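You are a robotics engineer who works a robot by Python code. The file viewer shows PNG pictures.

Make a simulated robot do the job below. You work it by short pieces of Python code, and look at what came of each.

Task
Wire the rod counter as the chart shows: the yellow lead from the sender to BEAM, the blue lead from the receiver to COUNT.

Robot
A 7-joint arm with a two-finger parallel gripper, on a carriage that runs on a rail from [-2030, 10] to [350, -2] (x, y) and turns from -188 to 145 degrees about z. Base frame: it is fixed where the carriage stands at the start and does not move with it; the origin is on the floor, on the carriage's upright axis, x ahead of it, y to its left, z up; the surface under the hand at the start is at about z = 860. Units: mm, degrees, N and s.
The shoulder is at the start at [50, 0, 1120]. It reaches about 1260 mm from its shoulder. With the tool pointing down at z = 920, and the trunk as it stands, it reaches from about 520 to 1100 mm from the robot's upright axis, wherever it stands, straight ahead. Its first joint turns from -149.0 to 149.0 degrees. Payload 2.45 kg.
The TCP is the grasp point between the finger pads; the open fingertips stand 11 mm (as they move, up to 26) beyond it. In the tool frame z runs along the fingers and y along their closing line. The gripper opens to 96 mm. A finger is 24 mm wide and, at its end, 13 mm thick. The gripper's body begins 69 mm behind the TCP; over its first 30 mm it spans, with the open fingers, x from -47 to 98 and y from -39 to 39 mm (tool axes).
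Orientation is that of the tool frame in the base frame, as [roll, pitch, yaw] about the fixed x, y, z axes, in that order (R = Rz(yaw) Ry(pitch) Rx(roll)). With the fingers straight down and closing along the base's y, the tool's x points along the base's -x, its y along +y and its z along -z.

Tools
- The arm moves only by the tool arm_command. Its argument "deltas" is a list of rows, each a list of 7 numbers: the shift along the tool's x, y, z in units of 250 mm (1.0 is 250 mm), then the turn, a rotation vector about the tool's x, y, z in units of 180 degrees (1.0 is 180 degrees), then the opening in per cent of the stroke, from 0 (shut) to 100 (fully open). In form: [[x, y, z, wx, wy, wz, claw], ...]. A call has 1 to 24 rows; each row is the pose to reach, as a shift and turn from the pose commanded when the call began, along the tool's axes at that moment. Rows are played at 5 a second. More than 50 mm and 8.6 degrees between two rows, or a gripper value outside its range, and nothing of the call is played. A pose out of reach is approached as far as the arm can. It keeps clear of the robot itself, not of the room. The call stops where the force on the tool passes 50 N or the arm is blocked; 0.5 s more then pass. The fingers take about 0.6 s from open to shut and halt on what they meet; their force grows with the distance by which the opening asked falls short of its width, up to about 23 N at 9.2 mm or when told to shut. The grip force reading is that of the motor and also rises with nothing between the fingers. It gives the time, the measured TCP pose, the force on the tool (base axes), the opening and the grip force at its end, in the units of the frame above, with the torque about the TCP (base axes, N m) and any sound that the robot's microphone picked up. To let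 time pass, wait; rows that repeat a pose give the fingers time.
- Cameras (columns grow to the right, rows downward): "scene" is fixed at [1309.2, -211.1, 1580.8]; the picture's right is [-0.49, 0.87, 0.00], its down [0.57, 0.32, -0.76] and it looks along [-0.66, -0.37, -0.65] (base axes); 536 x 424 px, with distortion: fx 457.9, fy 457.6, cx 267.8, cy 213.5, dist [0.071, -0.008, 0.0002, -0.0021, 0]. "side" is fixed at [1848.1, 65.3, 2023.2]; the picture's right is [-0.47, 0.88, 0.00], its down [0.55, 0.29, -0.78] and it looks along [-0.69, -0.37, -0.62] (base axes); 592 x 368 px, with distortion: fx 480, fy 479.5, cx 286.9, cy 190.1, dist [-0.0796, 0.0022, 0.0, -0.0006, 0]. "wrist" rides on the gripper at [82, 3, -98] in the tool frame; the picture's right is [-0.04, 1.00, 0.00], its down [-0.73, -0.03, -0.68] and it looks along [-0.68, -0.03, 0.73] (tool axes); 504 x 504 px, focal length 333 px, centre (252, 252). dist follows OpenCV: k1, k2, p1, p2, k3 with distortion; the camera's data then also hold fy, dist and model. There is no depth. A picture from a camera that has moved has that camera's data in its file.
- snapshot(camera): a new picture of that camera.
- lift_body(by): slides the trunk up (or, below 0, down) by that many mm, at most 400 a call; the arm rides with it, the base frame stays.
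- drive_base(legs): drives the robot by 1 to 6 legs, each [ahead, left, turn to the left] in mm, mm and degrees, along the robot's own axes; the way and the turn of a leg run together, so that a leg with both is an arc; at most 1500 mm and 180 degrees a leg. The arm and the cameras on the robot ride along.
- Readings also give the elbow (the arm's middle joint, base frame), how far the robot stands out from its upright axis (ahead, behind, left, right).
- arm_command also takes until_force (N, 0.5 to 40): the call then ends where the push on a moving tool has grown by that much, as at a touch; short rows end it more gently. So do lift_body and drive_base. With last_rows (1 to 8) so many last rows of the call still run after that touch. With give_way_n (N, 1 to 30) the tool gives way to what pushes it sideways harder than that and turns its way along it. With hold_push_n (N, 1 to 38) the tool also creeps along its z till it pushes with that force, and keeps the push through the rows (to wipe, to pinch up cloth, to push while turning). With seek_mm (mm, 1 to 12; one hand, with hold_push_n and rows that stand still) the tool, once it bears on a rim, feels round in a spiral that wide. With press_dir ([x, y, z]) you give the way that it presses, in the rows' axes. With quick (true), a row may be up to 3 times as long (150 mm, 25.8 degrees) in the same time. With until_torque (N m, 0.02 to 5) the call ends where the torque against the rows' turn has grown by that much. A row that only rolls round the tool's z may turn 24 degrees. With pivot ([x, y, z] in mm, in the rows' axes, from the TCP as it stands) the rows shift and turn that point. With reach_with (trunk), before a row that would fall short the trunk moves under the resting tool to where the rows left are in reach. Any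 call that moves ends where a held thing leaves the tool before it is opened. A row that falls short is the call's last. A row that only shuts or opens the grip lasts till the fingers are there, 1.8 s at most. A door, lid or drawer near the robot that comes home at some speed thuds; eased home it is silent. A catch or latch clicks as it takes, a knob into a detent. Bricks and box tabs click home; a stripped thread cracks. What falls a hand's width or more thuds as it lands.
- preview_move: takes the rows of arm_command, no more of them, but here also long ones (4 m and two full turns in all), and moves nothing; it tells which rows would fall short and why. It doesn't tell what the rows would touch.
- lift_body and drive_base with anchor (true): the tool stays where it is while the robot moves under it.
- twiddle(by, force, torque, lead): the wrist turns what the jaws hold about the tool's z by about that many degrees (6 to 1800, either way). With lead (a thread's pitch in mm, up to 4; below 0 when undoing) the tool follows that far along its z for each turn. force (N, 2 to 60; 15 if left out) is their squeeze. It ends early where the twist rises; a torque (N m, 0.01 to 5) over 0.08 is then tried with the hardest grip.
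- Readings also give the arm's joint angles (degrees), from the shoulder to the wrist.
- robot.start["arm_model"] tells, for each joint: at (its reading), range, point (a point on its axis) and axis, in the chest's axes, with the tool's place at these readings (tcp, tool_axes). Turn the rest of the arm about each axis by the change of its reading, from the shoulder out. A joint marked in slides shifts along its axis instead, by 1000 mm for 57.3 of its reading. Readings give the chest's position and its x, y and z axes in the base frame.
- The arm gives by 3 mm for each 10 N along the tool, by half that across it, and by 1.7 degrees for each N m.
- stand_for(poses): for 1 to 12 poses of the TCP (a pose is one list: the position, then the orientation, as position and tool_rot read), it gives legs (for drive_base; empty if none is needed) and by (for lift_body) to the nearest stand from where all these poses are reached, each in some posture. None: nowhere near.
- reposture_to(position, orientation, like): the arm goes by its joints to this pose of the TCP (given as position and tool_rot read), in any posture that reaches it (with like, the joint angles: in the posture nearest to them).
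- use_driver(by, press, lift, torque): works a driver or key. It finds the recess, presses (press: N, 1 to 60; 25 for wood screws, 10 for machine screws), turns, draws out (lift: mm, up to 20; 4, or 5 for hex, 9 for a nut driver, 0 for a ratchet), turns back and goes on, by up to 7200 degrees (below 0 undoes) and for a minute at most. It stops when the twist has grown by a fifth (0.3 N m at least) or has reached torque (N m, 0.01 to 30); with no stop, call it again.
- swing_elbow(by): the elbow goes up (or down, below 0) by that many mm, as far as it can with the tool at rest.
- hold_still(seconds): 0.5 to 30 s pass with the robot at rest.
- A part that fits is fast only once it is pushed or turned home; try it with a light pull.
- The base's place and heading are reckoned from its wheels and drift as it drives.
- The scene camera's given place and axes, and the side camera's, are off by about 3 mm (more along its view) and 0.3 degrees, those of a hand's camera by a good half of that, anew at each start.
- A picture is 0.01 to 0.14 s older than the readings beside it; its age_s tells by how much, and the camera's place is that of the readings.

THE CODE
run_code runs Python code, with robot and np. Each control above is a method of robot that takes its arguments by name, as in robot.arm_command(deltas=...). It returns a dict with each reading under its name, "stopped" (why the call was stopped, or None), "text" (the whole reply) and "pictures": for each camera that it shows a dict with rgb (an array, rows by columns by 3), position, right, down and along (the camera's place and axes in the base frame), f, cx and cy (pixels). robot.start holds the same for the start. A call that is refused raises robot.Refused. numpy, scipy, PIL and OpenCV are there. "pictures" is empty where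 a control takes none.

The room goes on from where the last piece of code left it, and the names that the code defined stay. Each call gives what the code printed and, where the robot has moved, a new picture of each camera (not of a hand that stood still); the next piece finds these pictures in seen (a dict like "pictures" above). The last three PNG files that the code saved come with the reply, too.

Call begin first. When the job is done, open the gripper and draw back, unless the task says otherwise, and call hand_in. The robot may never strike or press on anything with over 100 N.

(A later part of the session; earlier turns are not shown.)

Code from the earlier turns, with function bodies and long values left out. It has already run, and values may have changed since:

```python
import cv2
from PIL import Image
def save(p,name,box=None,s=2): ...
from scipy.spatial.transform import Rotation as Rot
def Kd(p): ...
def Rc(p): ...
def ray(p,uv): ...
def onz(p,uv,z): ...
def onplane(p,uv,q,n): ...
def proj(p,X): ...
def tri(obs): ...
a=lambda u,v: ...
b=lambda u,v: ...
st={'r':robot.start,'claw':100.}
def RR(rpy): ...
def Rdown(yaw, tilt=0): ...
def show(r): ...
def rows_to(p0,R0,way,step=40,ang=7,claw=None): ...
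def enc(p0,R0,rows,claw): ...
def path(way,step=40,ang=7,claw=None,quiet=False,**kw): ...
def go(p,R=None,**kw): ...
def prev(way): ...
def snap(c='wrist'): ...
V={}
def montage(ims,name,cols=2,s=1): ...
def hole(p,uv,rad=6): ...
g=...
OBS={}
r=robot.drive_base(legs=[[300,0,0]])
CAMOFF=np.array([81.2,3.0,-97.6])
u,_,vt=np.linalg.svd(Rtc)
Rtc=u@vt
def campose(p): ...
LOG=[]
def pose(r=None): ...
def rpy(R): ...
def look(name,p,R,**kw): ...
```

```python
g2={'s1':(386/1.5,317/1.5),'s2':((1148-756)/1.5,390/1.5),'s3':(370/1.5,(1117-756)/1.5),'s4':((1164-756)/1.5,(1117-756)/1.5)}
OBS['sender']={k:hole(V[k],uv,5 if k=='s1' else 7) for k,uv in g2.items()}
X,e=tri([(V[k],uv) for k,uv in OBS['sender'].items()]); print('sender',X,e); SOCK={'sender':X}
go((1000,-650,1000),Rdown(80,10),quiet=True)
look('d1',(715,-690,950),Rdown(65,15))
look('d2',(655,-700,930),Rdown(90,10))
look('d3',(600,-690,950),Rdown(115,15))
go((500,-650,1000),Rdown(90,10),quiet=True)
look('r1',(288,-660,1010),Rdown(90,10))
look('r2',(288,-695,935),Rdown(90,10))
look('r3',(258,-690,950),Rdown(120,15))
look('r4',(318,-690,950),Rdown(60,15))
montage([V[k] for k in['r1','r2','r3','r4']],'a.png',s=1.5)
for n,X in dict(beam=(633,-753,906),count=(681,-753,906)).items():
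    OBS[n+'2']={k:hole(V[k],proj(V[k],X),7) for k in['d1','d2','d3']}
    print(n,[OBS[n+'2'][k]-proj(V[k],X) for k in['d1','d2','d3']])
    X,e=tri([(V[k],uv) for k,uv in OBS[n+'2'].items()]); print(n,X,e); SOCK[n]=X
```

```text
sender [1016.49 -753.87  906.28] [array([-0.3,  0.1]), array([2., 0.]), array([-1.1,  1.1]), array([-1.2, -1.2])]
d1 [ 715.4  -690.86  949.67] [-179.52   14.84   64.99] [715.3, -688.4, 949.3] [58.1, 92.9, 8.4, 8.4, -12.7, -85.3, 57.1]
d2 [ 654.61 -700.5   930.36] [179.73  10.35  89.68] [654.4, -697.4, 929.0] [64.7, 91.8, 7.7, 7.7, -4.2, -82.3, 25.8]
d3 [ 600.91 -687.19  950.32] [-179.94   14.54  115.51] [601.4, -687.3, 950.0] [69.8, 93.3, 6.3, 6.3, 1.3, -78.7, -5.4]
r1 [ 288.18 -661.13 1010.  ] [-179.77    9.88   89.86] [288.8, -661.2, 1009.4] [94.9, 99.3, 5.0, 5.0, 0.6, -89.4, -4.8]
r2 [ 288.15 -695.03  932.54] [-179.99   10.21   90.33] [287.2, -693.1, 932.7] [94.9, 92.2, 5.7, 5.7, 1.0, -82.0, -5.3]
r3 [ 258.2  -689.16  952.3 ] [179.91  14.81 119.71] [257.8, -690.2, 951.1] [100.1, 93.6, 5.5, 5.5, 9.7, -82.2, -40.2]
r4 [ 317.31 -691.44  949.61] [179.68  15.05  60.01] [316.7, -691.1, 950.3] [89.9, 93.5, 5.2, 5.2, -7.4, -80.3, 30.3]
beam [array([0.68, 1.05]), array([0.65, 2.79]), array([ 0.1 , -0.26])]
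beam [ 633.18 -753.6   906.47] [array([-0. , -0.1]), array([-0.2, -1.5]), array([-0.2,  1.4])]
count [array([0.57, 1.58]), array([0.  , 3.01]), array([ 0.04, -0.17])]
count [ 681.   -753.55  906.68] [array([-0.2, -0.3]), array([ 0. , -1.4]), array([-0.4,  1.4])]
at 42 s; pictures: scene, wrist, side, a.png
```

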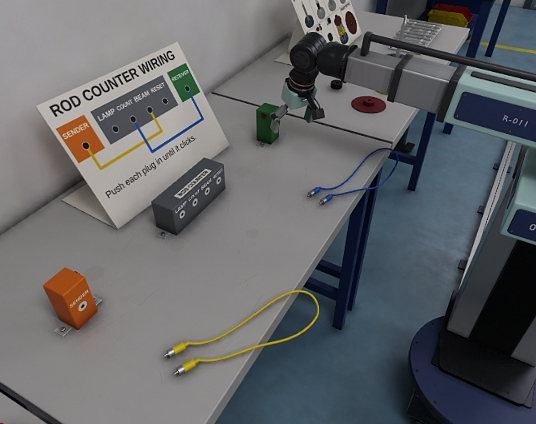

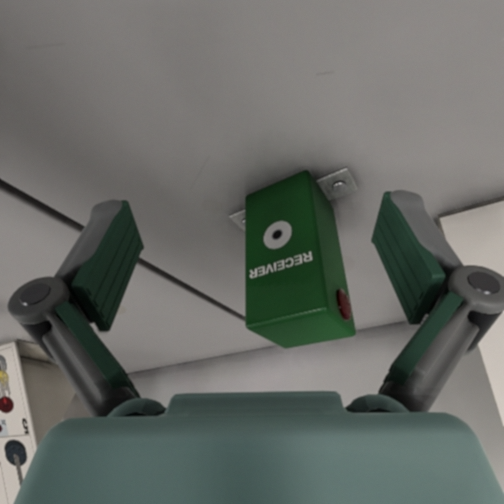

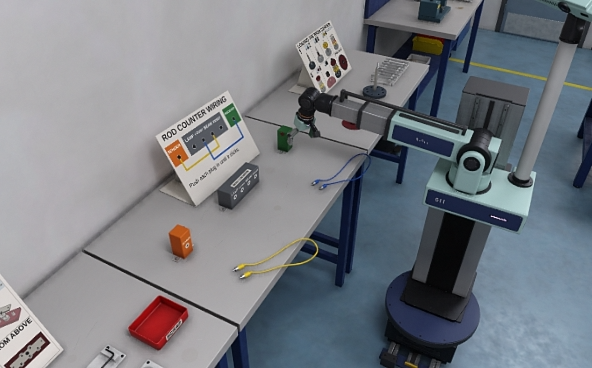

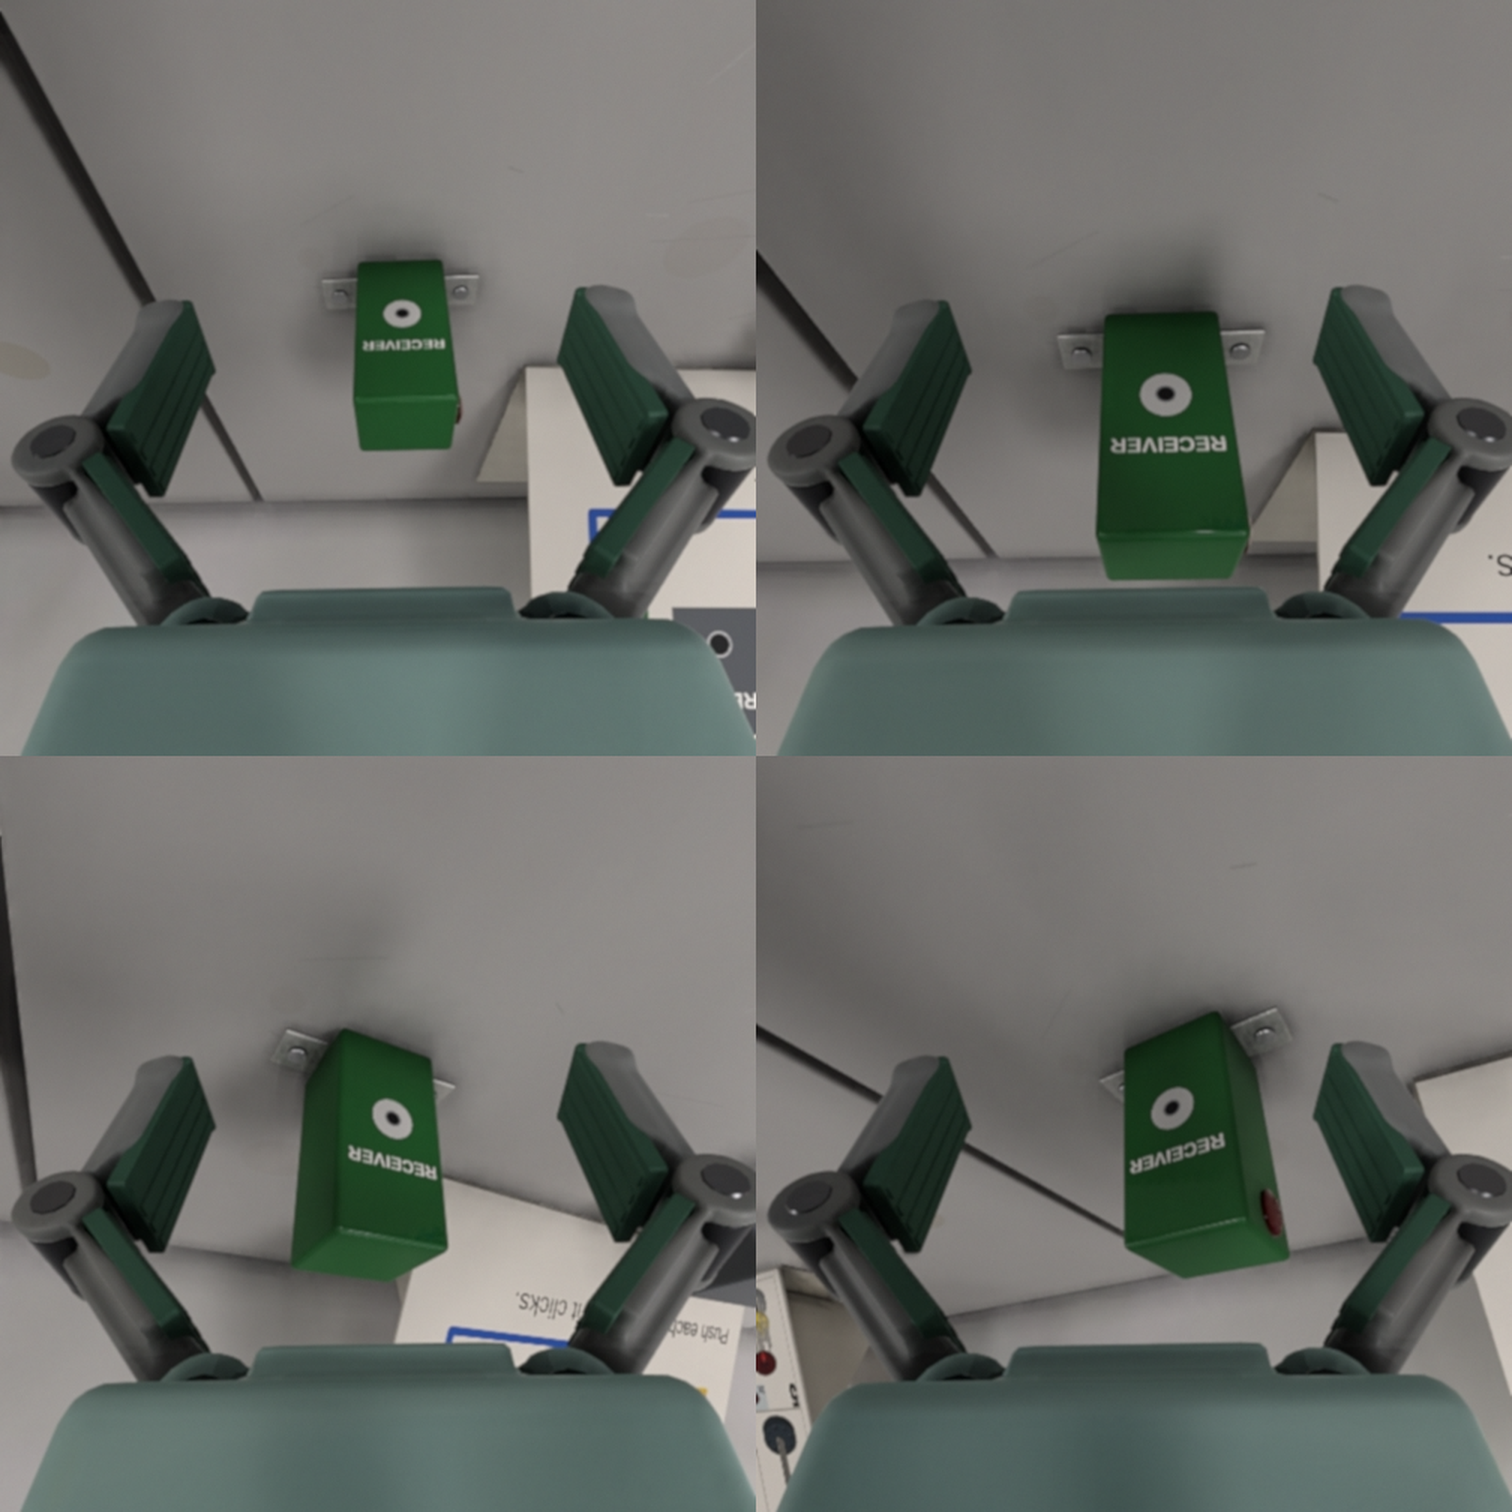

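```python
g2={'r1':(402/1.5,313/1.5),'r2':((1166-756)/1.5,394/1.5),'r3':(393/1.5,(1119-756)/1.5),'r4':((1172-756)/1.5,(1108-756)/1.5)}
OBS['receiver']={k:hole(V[k],uv,5 if k=='r1' else 7) for k,uv in g2.items()}
X,e=tri([(V[k],uv) for k,uv in OBS['receiver'].items()]); print('receiver',X,e); SOCK['receiver']=X
def blend(a,b,k):
    return a[0]+k*(b[0]-a[0]), a[1]@Rot.from_rotvec(k*Rot.from_matrix(a[1].T@b[1]).as_rotvec()).as_matrix()
def meas(r):
    a=(np.array(r['position'],float),RR(r['tool_rot']))
    p=r['pictures'].get('wrist') if r.get('pictures') else None
    if p is None: p=snap()
    return blend(a,campose(p),.5)
st['cmd']=meas(st['r']); st['n']=1
def pose(): return st['cmd']
def path(way,step=40,ang=7,claw=None,quiet=False,upd=True,rep=0,**kw):
    if claw is not None: st['claw']=claw
    p0,R0=pose(); rows=rows_to(p0,R0,way,step,ang); rows+= [rows[-1]]*rep
    while rows:
        ch,rows=rows[:24],rows[24:]
        r=robot.arm_command(deltas=enc(p0,R0,ch,st['claw']),**kw); st['r']=r
        if r['stopped']: break
        p0,R0=ch[-1]
    m=meas(r); st['m']=m
    if r['stopped']: st['cmd']=m; st['n']=1
    else:
        st['cmd']=(p0,R0)
        if upd:
            st['n']+=1; st['cmd']=blend(st['cmd'],m,max(1/st['n'],.2))
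    if not quiet or r['stopped']:
        print('t',r['t'],'meas',m[0],rpy(m[1]),'err',m[0]-p0,'F',r['contact_force'],'T',r['torque'],'gap',r['finger_gap'],r['gripper_force'],'stop',r['stopped'])
    ex=[l for l in r['text'].split('\n') if any(w in l.lower() for w in('sound','click','heard','thud','short'))]
    if ex: print('   >>',ex)
    return r
def fixcam(p,q):
    p=dict(p); R=q[1]@Rtc; p['position']=q[0]+q[1]@CAMOFF; p['right'],p['down'],p['along']=R.T; return p
def look(name,p,R,**kw):
    r=go(p,R,rep=2,**kw); V[name]=fixcam(snap(),pose()); V[name]['q']=pose()
    return V[name]
go((330,-620,1030),Rdown(90,0)); go((600,-600,1030),Rdown(120,0))
look('y1',(950,-550,980),Rdown(153,0))
look('y2',(990,-565,925),Rdown(153,0))
look('y3',(1000,-565,925),Rdown(90,0))
look('y4',(1010,-565,940),Rdown(153,-30))
montage([V[k] for k in['y1','y2','y3','y4']],'a.png',s=1.5)
```

```text
receiver [ 297.29 -751.65  905.89] [array([ 1. , -0.7]), array([-0.7,  0.3]), array([-0.7,  0.7]), array([-0.4, -0.2])]
t 43.4 meas [ 330.31 -620.18 1030.51] [-179.89    0.17   90.13] err [ 0.31 -0.18  0.51] F [-0.1, 0.3, 0.7] T [0.01, 0.0, 0.03] gap 96.0 0.1 stop None
t 45.3 meas [ 600.84 -601.08 1029.02] [-179.83   -0.19  119.79] err [ 0.84 -1.08 -0.98] F [0.8, -0.4, -0.2] T [0.02, 0.0, -0.01] gap 96.0 0.0 stop None
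t 47.8 meas [ 949.17 -548.57  981.22] [-179.95   -0.4   152.91] err [-0.83  1.43  1.22] F [-0.5, 0.7, 0.5] T [0.03, 0.06, 0.01] gap 96.0 0.1 stop None
t 48.9 meas [ 991.07 -562.74  925.05] [-179.98    0.09  152.88] err [1.07 2.26 0.05] F [0.3, -0.1, 0.2] T [0.02, -0.02, 0.0] gap 96.0 0.0 stop None
t 51.2 meas [1000.08 -565.42  922.51] [179.95   0.19  90.04] err [ 0.08 -0.42 -2.49] F [0.0, -0.1, 0.5] T [-0.01, 0.02, 0.01] gap 96.0 0.0 stop None
t 53.4 meas [1008.68 -564.21  934.64] [-177.6   -24.7   142.81] err [-1.32  0.79 -5.36] F [0.5, 0.1, 0.3] T [-0.03, 0.02, -0.01] gap 96.0 0.0 stop None
   >> ['out of reach, approached as far as the arm can: row 9 (row 9: joint 6 at its end (1 is at the shoulder); short by 3.0 mm and 4.0 degrees)']
at 53 s; pictures: scene, wrist, side, a.png
```

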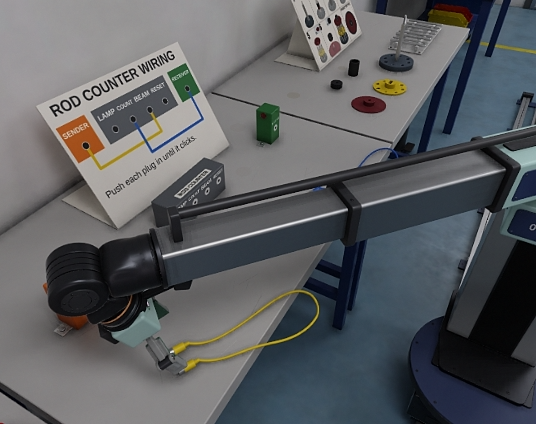

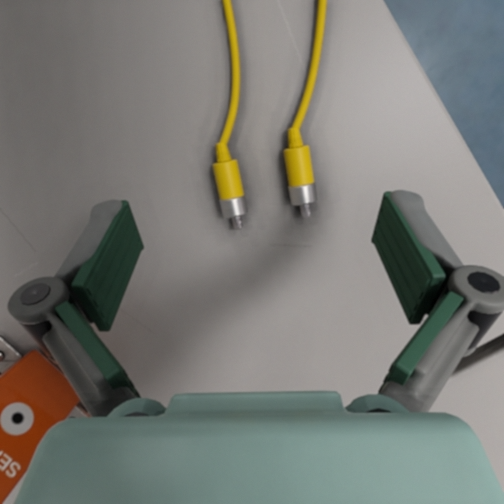

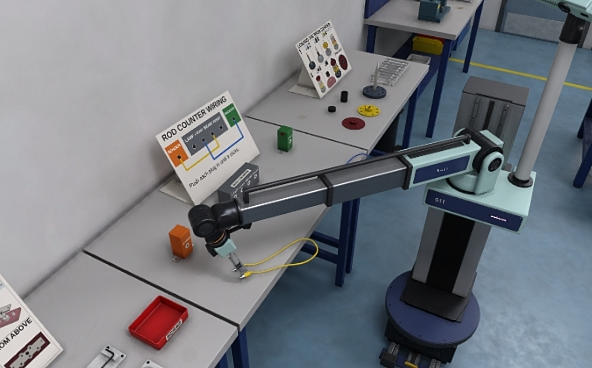

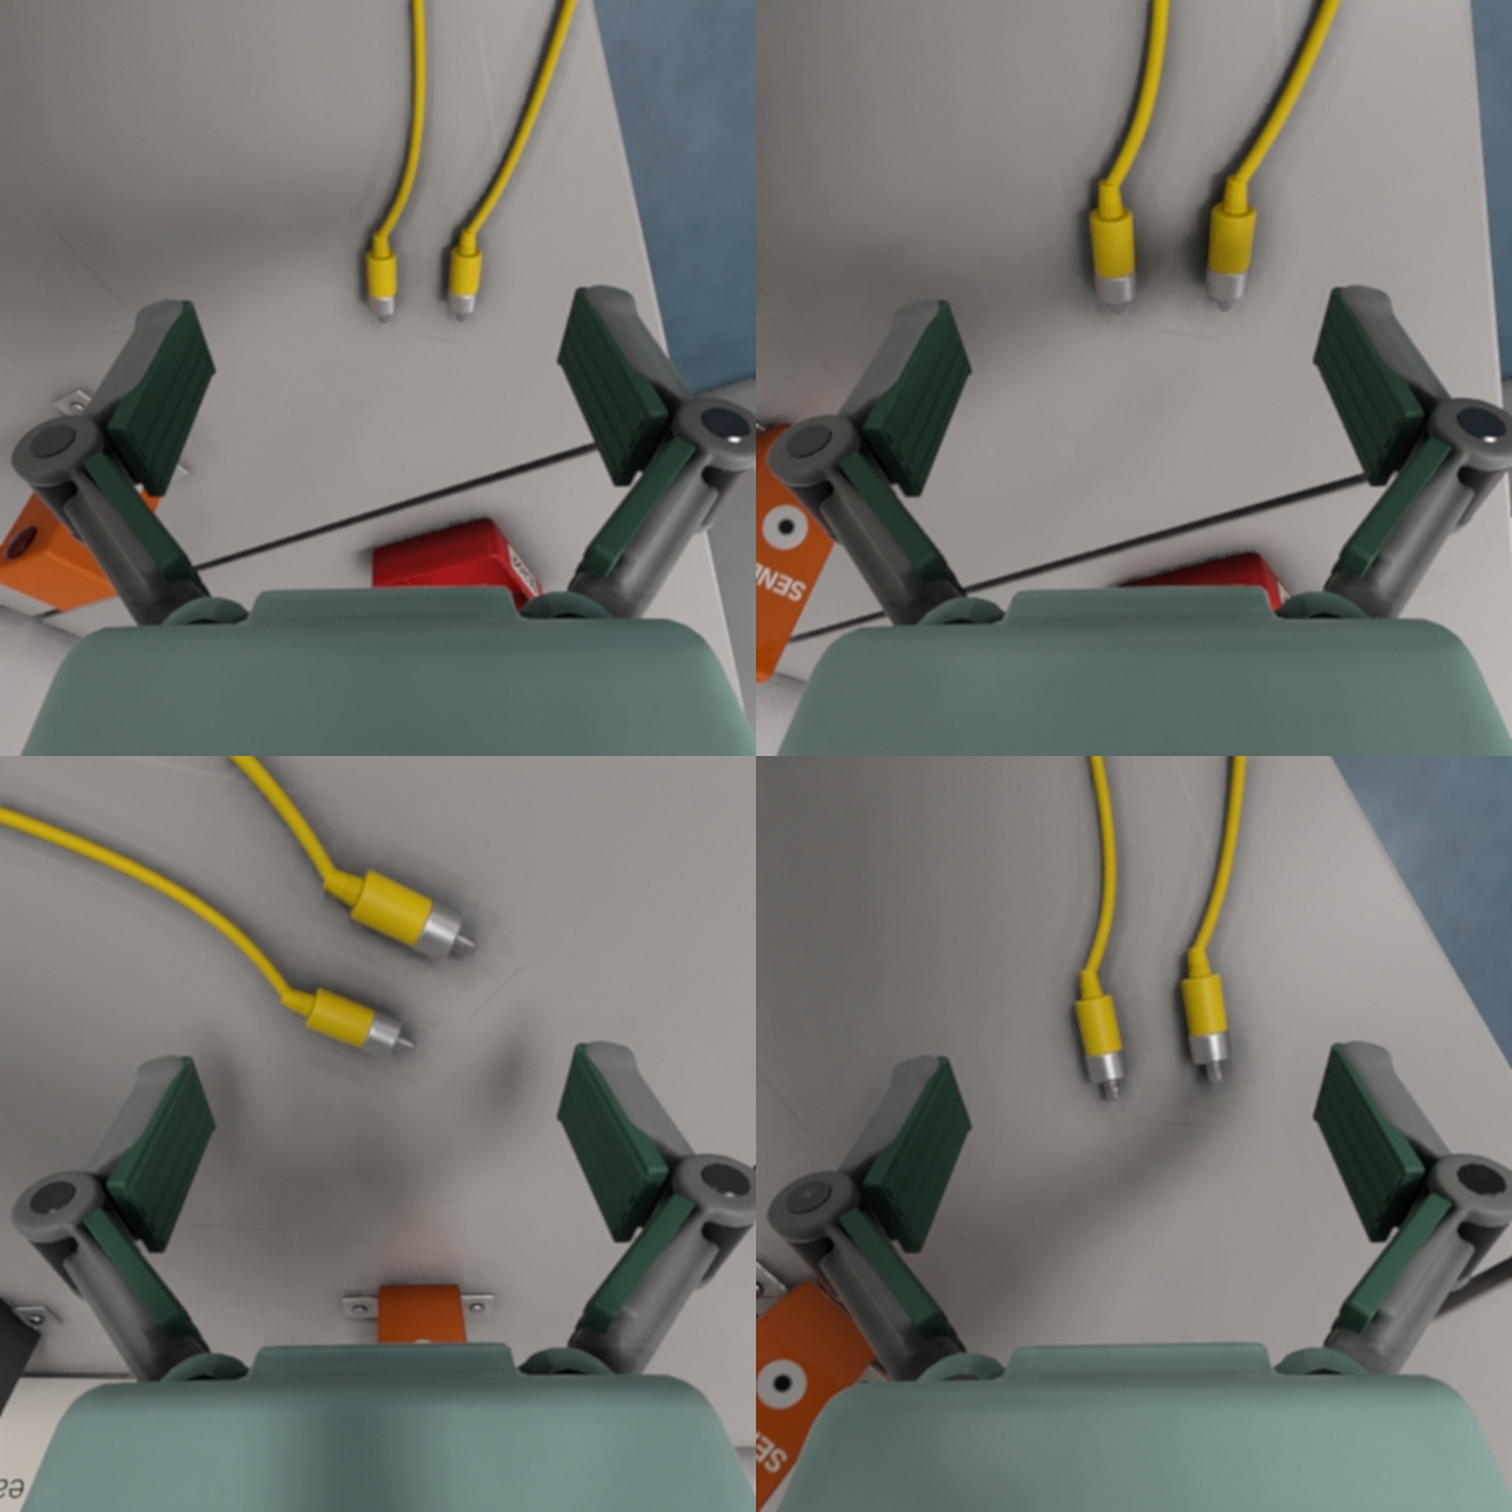

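```python
st['cmd']=st['m']; st['n']=0
V['y4']=snap()
go((980,-565,950),Rdown(120,0)); 
look('y5',(990,-585,925),Rdown(65,0))
save(V['y3'],'a.png',(170,60,330,220),7)
save(V['y5'],'b.png',None,2)
```

```text
t 55.1 meas [ 980.28 -565.17  949.77] [179.92   0.01 119.76] err [ 0.28 -0.17 -0.23] F [-0.5, 0.7, -0.5] T [0.02, 0.01, 0.0] gap 96.0 0.1 stop None
t 57.2 meas [ 991.18 -585.8   924.  ] [-179.85   -0.07   65.27] err [ 1.18 -0.8  -1.  ] F [-0.7, -0.7, 0.2] T [-0.01, -0.02, -0.02] gap 96.0 0.1 stop None
at 57 s; pictures: scene, wrist, side, a.png, b.png
```

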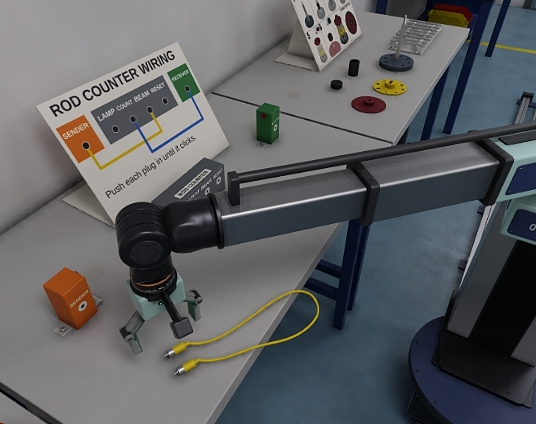

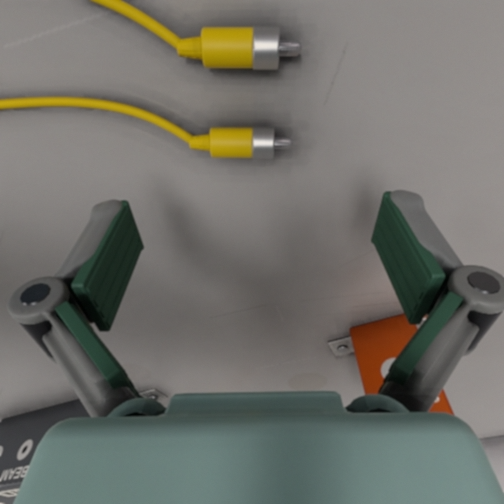

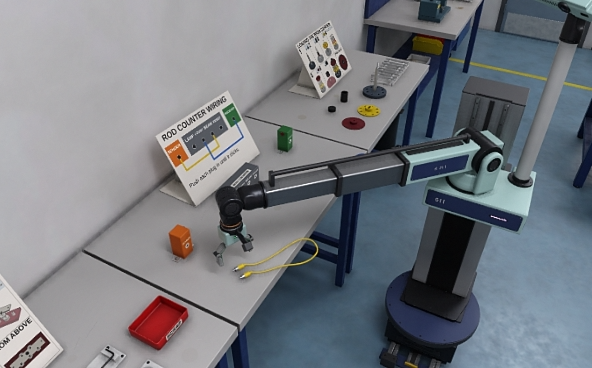

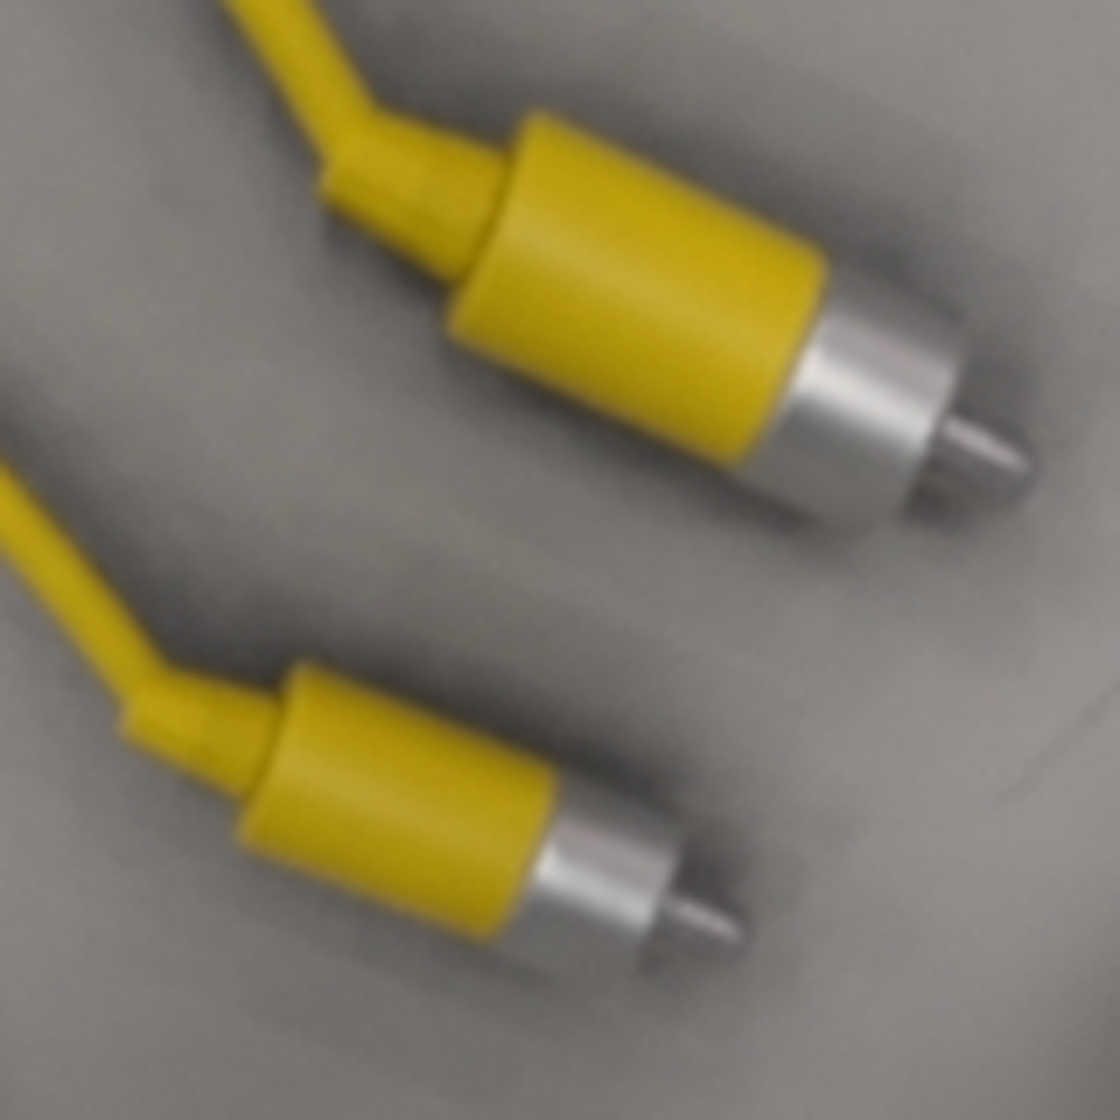

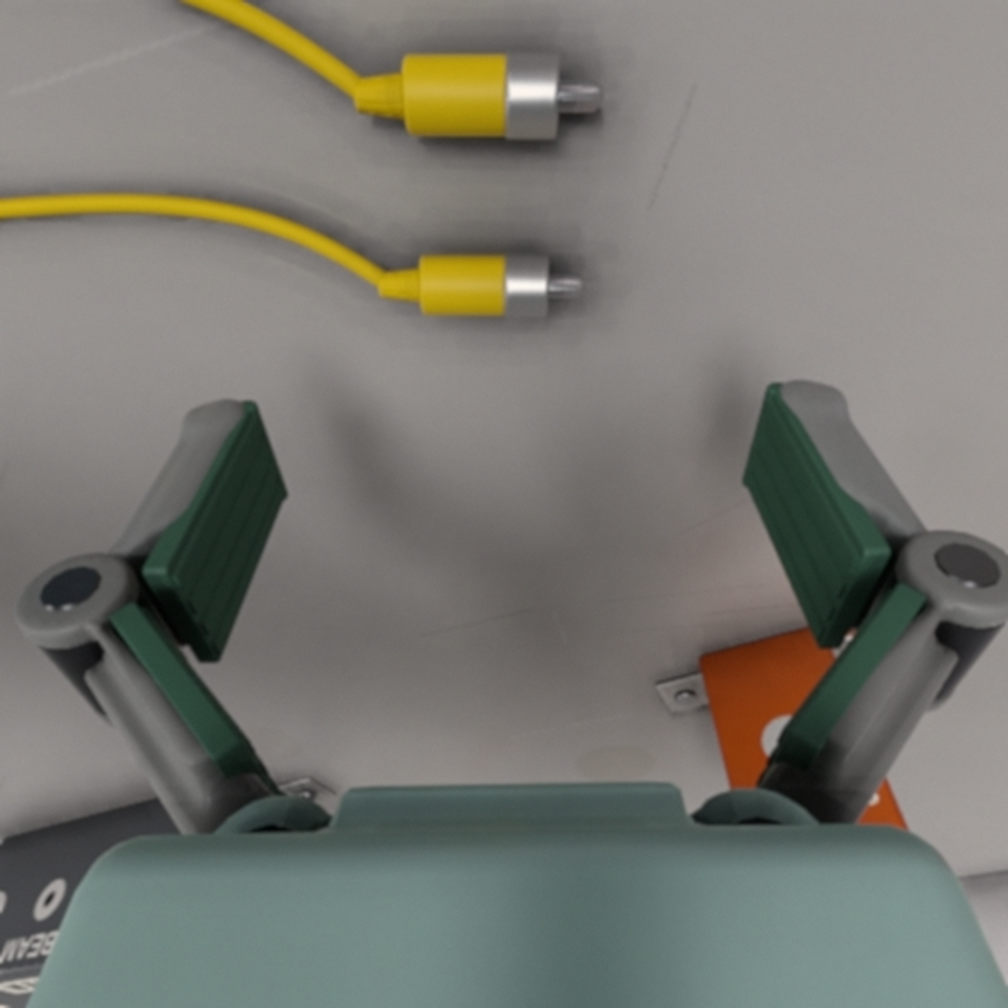

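```python
h=lambda u,v:(u/2-.5+.25,v/2-.5+.25)
c3=lambda u,v:(170+u/7-.5,60+v/7-.5)
pts={'p1':dict(tip=(582,286),col=(548,286),body=(505,286),rear=(421,286),rel=(380,285)),'p2':dict(tip=(601,98),col=(558,97),body=(507,96),rear=(404,96),rel=(356,96))}
p3={'p1':dict(tip=(745,935),col=(660,905),body=(522,855),rear=(268,750),rel=(135,700)),'p2':dict(tip=(1032,475),col=(930,428),body=(783,363),rear=(490,220),rel=(348,148))}
for n in pts:
    for k in pts[n]:
        print(n,k,onz(V['y5'],h(*pts[n][k]),867.5),tri([(V['y5'],h(*pts[n][k])),(V['y3'],c3(*p3[n][k]))]))
def angdia(p,u1,u2,X):
    o,v1=ray(p,u1);o,v2=ray(p,u2); return 2*np.sin(np.arccos(v1@v2)/2)*np.linalg.norm(X-o)
print(angdia(V['y5'],h(455,55),h(455,137),onz(V['y5'],h(455,96),867.5)),angdia(V['y5'],h(460,256),h(460,316),onz(V['y5'],h(460,286),867.5)),angdia(V['y5'],h(570,84),h(570,112),onz(V['y5'],h(570,98),867.5)))
save(V['y5'],'a.png',(170,15,320,85),9)
```

```text
p1 tip [1011.69 -584.45  867.5 ] (array([1011.77, -584.8 ,  866.3 ]), [array([ 0.2, -0.6]), array([-0.3,  0.4])])
p1 col [1004.35 -580.69  867.5 ] (array([1005.07, -579.02,  870.78]), [array([ 0.2, -0.6]), array([-0.4,  0.4])])
p1 body [ 995.06 -575.92  867.5 ] (array([ 995.02, -575.96,  867.5 ]), [array([-0. ,  0.1]), array([ 0.1, -0.1])])
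p1 rear [ 976.91 -566.61  867.5 ] (array([ 976.86, -566.67,  867.27]), [array([ 0. , -0.1]), array([-0.,  0.])])
p1 rel [ 968.19 -561.86  867.5 ] (array([ 968.08, -561.95,  867.66]), [array([-0.1,  0.4]), array([ 0.3, -0.3])])
p2 tip [1030.48 -549.45  867.5 ] (array([1030.89, -549.61,  865.32]), [array([ 0.5, -1.3]), array([-0.8,  0.8])])
p2 col [1022.81 -545.32  867.5 ] (array([1023.24, -544.63,  869.1 ]), [array([ 0.5, -1.4]), array([-0.8,  0.8])])
p2 body [1013.73 -540.45  867.5 ] (array([1013.87, -540.3 ,  867.78]), [array([ 0.1, -0.4]), array([-0.3,  0.3])])
p2 rear [ 995.22 -530.95  867.5 ] (array([ 995.44, -530.79,  867.89]), [array([ 0.1, -0.5]), array([-0.3,  0.3])])
p2 rel [ 986.59 -526.52  867.5 ] (array([ 987.01, -526.28,  868.24]), [array([ 0.2, -0.7]), array([-0.4,  0.5])])
14.119242698474297 13.837271891514863 4.8385980172621625
at 57 s; pictures: a.png
```

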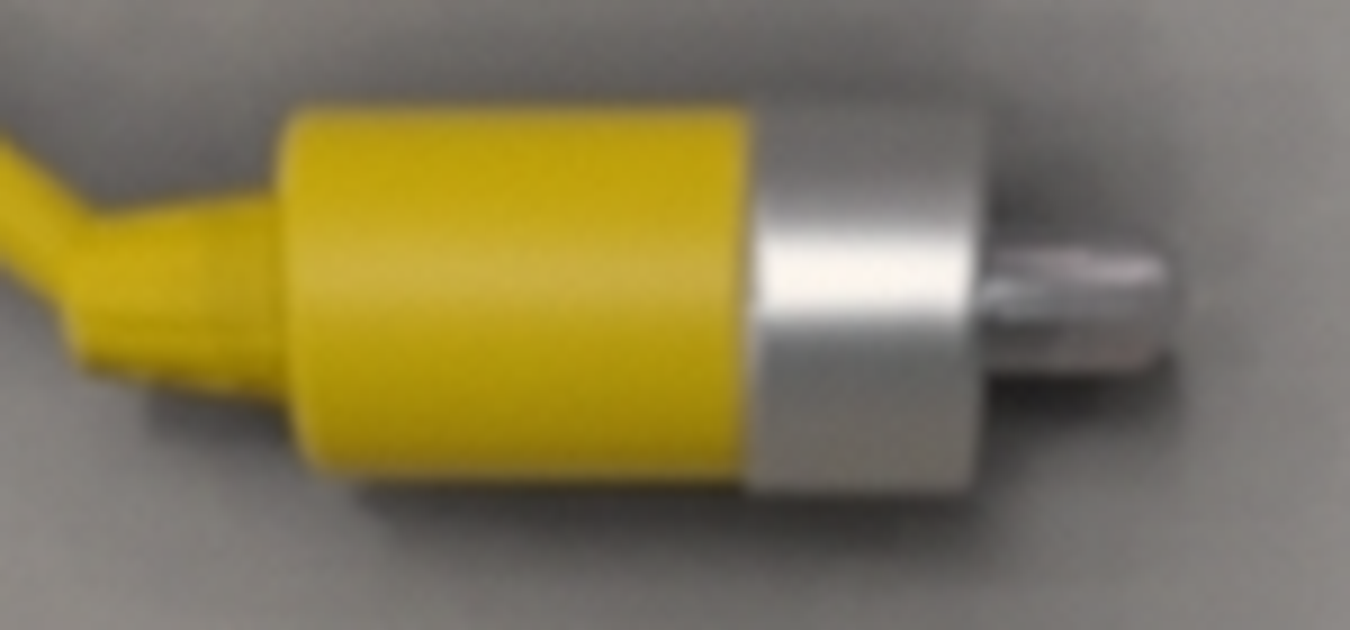

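```python
go((990,-585,950),Rdown(110,0),quiet=True)
go((900,-650,930),Rdown(153,0),claw=14.5,rep=3)
V['f14']=snap()
go((900,-650,895),None,rep=2)
r=go((900,-650,875),None,step=1,until_force=3); print(r['text'])
V['touch']=snap()
p,R=pose(); go(p+[0,0,30],Rdown(153,0))
save(V['f14'],'a.png',(150,130,370,400),4)
```

```text
t 61.1 meas [ 900.18 -649.73  930.73] [179.78   0.04 153.  ] err [0.18 0.27 0.73] F [0.4, -0.4, -0.6] T [0.01, 0.01, 0.0] gap 14.1 0.0 stop None
t 62.1 meas [ 900.69 -649.91  896.89] [179.86   0.04 152.93] err [0.69 0.09 1.89] F [0.0, -0.9, -0.2] T [0.01, 0.02, 0.02] gap 14.1 0.1 stop None
t 65.2 meas [ 899.51 -649.35  886.41] [179.81   0.02 152.94] err [-0.63  0.63 -8.97] F [0.2, -0.8, -0.1] T [0.02, -0.04, -0.04] gap 14.1 0.0 stop stopped in row 13: the force on the tool changed by as much as was asked; the commanded pose now lies on the row's line, as far along as the tool got
t: 65.2
position: [899.2, -649.0, 885.8]
tool_rot: [179.9, 0.1, 152.9]
contact_force: [0.2, -0.8, -0.1]
torque: [0.02, -0.04, -0.04]
finger_gap: 14.1
gripper_force: 0.0
joint angles: [49.3, 88.8, 11.3, 11.3, 0.2, -88.9, -22.4]
elbow: [835.5, -576.6, 1102.9]
joints allow a turn about the tool's z of: [190.0, -150.0]
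trunk travel left (down, up): [-625.0, 85.0]
robot x, y, heading: [293.5, -2.7, -0.2]
stands out: [659.0, 2535.0, 282.0, 700.0]
chest position: [294.9, -0.8, 1119.5]
chest axes: [[1.0, -0.0023, 0.0], [0.0023, 1.0, 0.0], [0.0, 0.0, 1.0]]
stopped in row 13: the force on the tool changed by as much as was asked; the commanded pose now lies on the row's line, as far along as the tool got
t 65.9 meas [ 898.85 -650.04  915.71] [-179.55    0.17  152.89] err [-0.65 -0.69 -0.7 ] F [0.3, 0.7, 0.2] T [0.02, 0.02, 0.03] gap 14.1 0.1 stop None
at 66 s; pictures: scene, wrist, side, a.png
```

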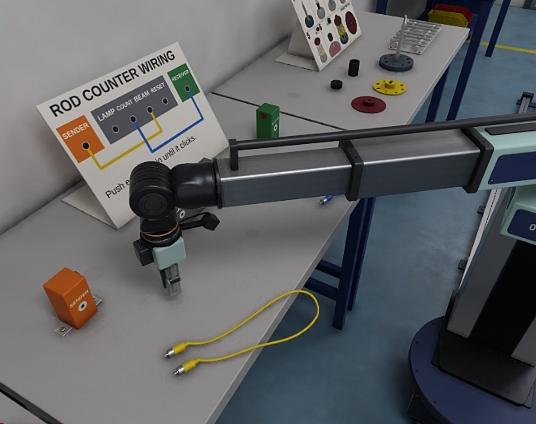

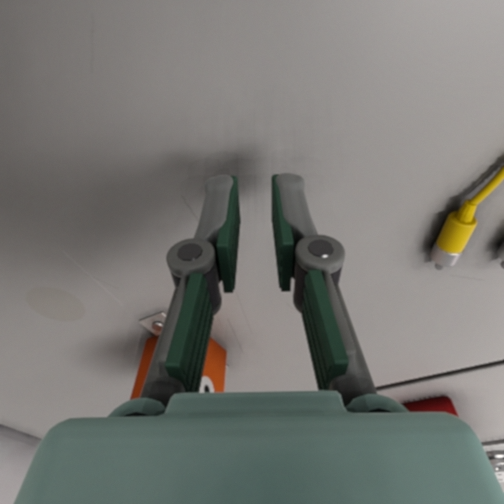

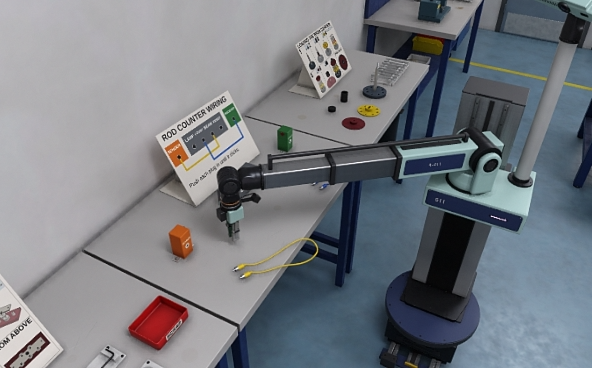

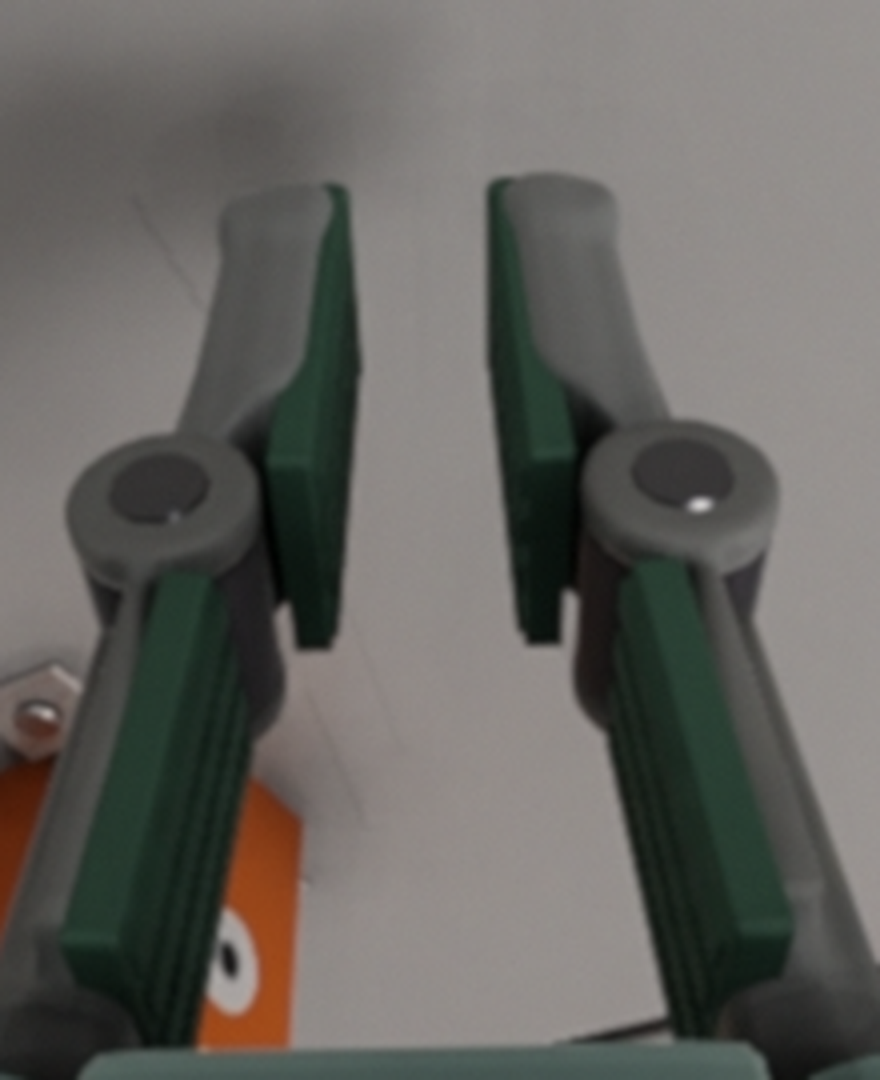

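```python
def toolcam(p): return fixcam(p,(np.zeros(3),np.eye(3)))
TC=toolcam(V['f14'])
for X in [(11,7,26),(11,-7,26),(-11,7,26),(-11,-7,26),(11,7,-15),(11,-7,-15),(-11,7,-15),(-11,-7,-15)]:
    uv=proj(TC,X); print(X,uv,(uv+.5-[150,130])*4)
def plugmodel(front,d):
    d=np.array(d,float); d/=np.linalg.norm(d); a=np.cross(d,[0.01,0.02,1]); a/=np.linalg.norm(a); b=np.cross(d,a); t=np.linspace(0,2*np.pi,49)[:,None]
    return [np.array(front)+d*s+r*(np.cos(t)*a+np.sin(t)*b) for s,r in[(8,2),(0,7.2),(-10,7),(-30,7),(-40,2.8)]]
def overlay(p,curves,name,box=None,s=6,pts=()):
    box=box or (0,0,p['rgb'].shape[1],p['rgb'].shape[0]); box=[int(x) for x in box]
    im=np.array(Image.fromarray(p['rgb']).crop(box).resize(((box[2]-box[0])*s,(box[3]-box[1])*s),Image.LANCZOS))
    for c in curves:
        uv=(proj(p,c)+.5-box[:2])*s-.5
        cv2.polylines(im,[np.round(uv*16).astype(np.int32)],False,(255,0,60),1,cv2.LINE_AA,4)
    for X in pts:
        uv=(proj(p,X)+.5-box[:2])*s-.5; cv2.drawMarker(im,tuple(int(round(x)) for x in uv),(0,255,0),cv2.MARKER_CROSS,12,1)
    Image.fromarray(im).save(name); return im
d=np.array([.889,-.457,0]); F=np.array([1004.2,-580.6,867.3]); G=F-19*d
go((G[0],G[1],920),Rdown(152.8),claw=29,rep=2)
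p=look('g1',(G[0],G[1],905),Rdown(152.8))
overlay(p,plugmodel(F,d),'a.png',(170,100,350,280))
```

```text
(11, 7, 26) [268.67 173.54] [476.69 176.17]
(11, -7, 26) [235.05 174.76] [342.22 181.03]
(-11, 7, 26) [269.   216.23] [477.98 346.92]
(-11, -7, 26) [238.65 217.22] [356.59 350.87]
(11, 7, -15) [273.24 237.39] [494.97 431.55]
(11, -7, -15) [230.29 238.71] [323.16 436.84]
(-11, 7, -15) [273.09 282.77] [494.36 613.07]
(-11, -7, -15) [235.33 283.78] [343.33 617.14]
t 67.3 meas [ 988.23 -572.19  920.79] [-179.9     0.03  152.93] err [ 0.92 -0.27  0.79] F [-0.1, 0.3, -0.3] T [0.01, 0.01, -0.03] gap 28.0 0.0 stop None
t 68.1 meas [ 986.55 -573.04  905.68] [179.96   0.02 152.94] err [-0.76 -1.12  0.68] F [0.0, 0.0, -0.7] T [0.02, -0.02, -0.01] gap 28.0 0.0 stop None
at 68 s; pictures: scene, wrist, side, a.png
```

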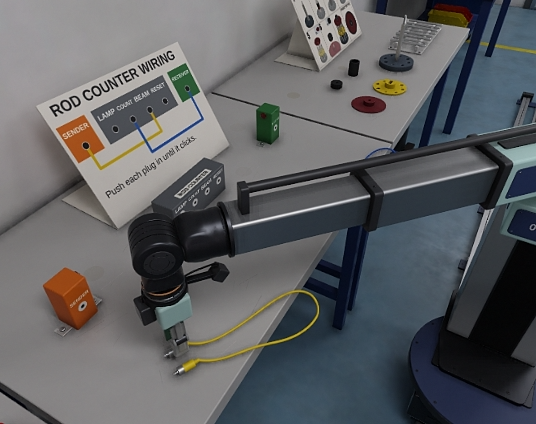

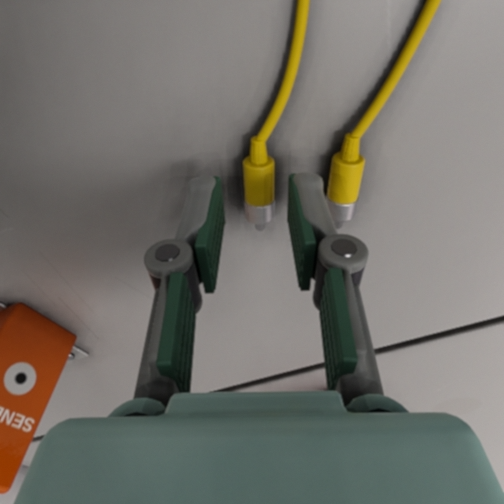

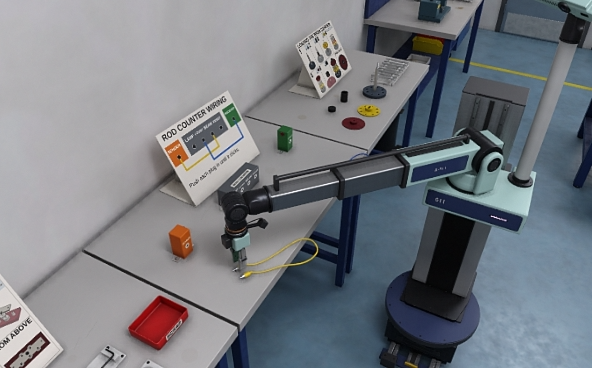

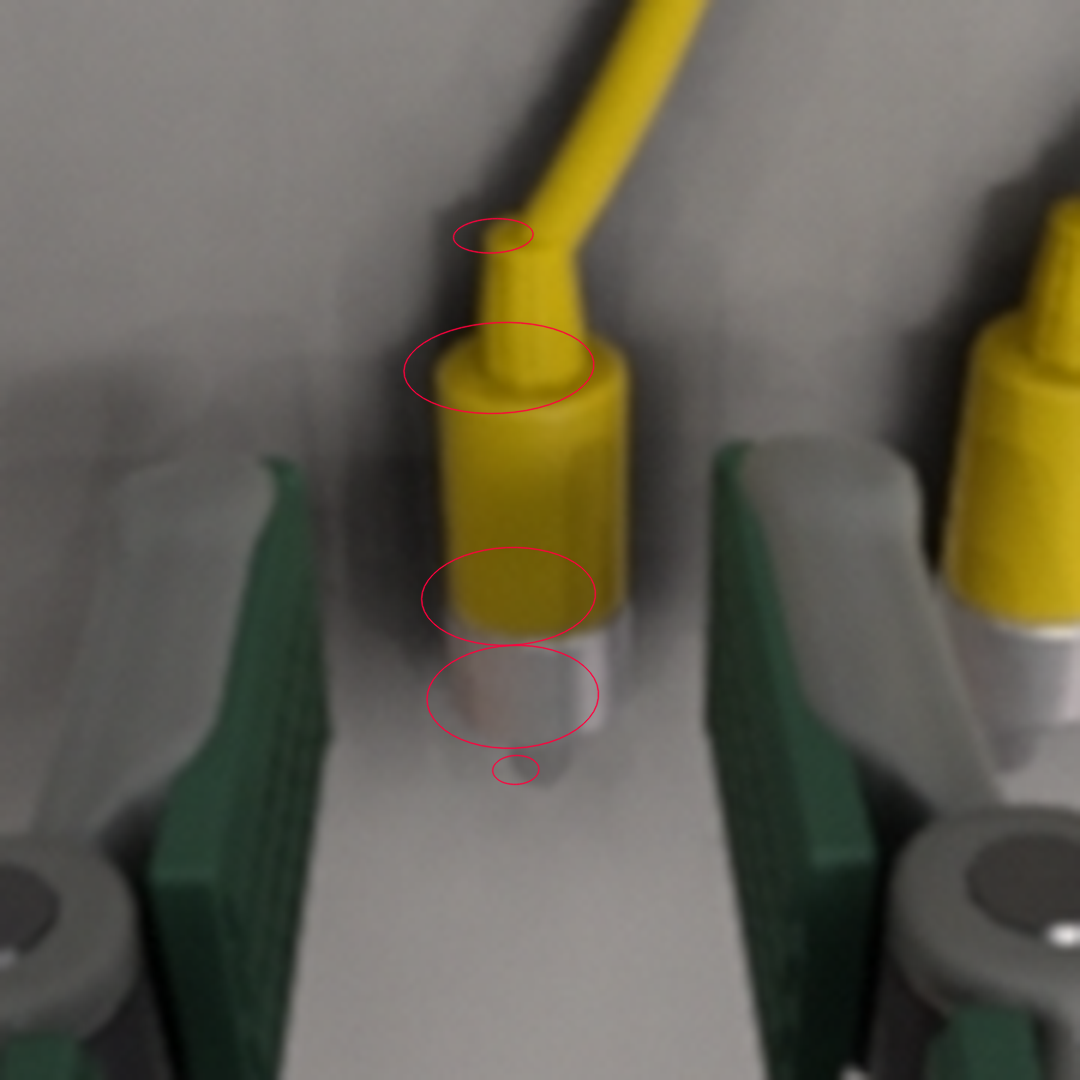

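```python
def fixcam(p,q):
    p=dict(p); R=q[1]@Rtc; p['position']=q[0]+q[1]@CAMOFF; p['right'],p['down'],p['along']=R.T; p['cx']=254.1; return p
R=Rdown(152.8); G2=G+R[:,1]*1.1
go((G2[0],G2[1],887.5),R,step=4,until_force=4,rep=1)
V['g2']=fixcam(snap(),pose())
overlay(V['g2'],plugmodel(F+R[:,1]*1.1,d),'a.png',(170,100,350,280),s=5)
```

```text
t 69.5 meas [ 986.03 -570.37  887.9 ] [-179.98    0.07  152.94] err [-1.78  0.57  0.4 ] F [-0.3, -0.7, 0.2] T [0.01, 0.03, -0.01] gap 28.0 0.1 stop None
at 70 s; pictures: scene, wrist, side, a.png
```

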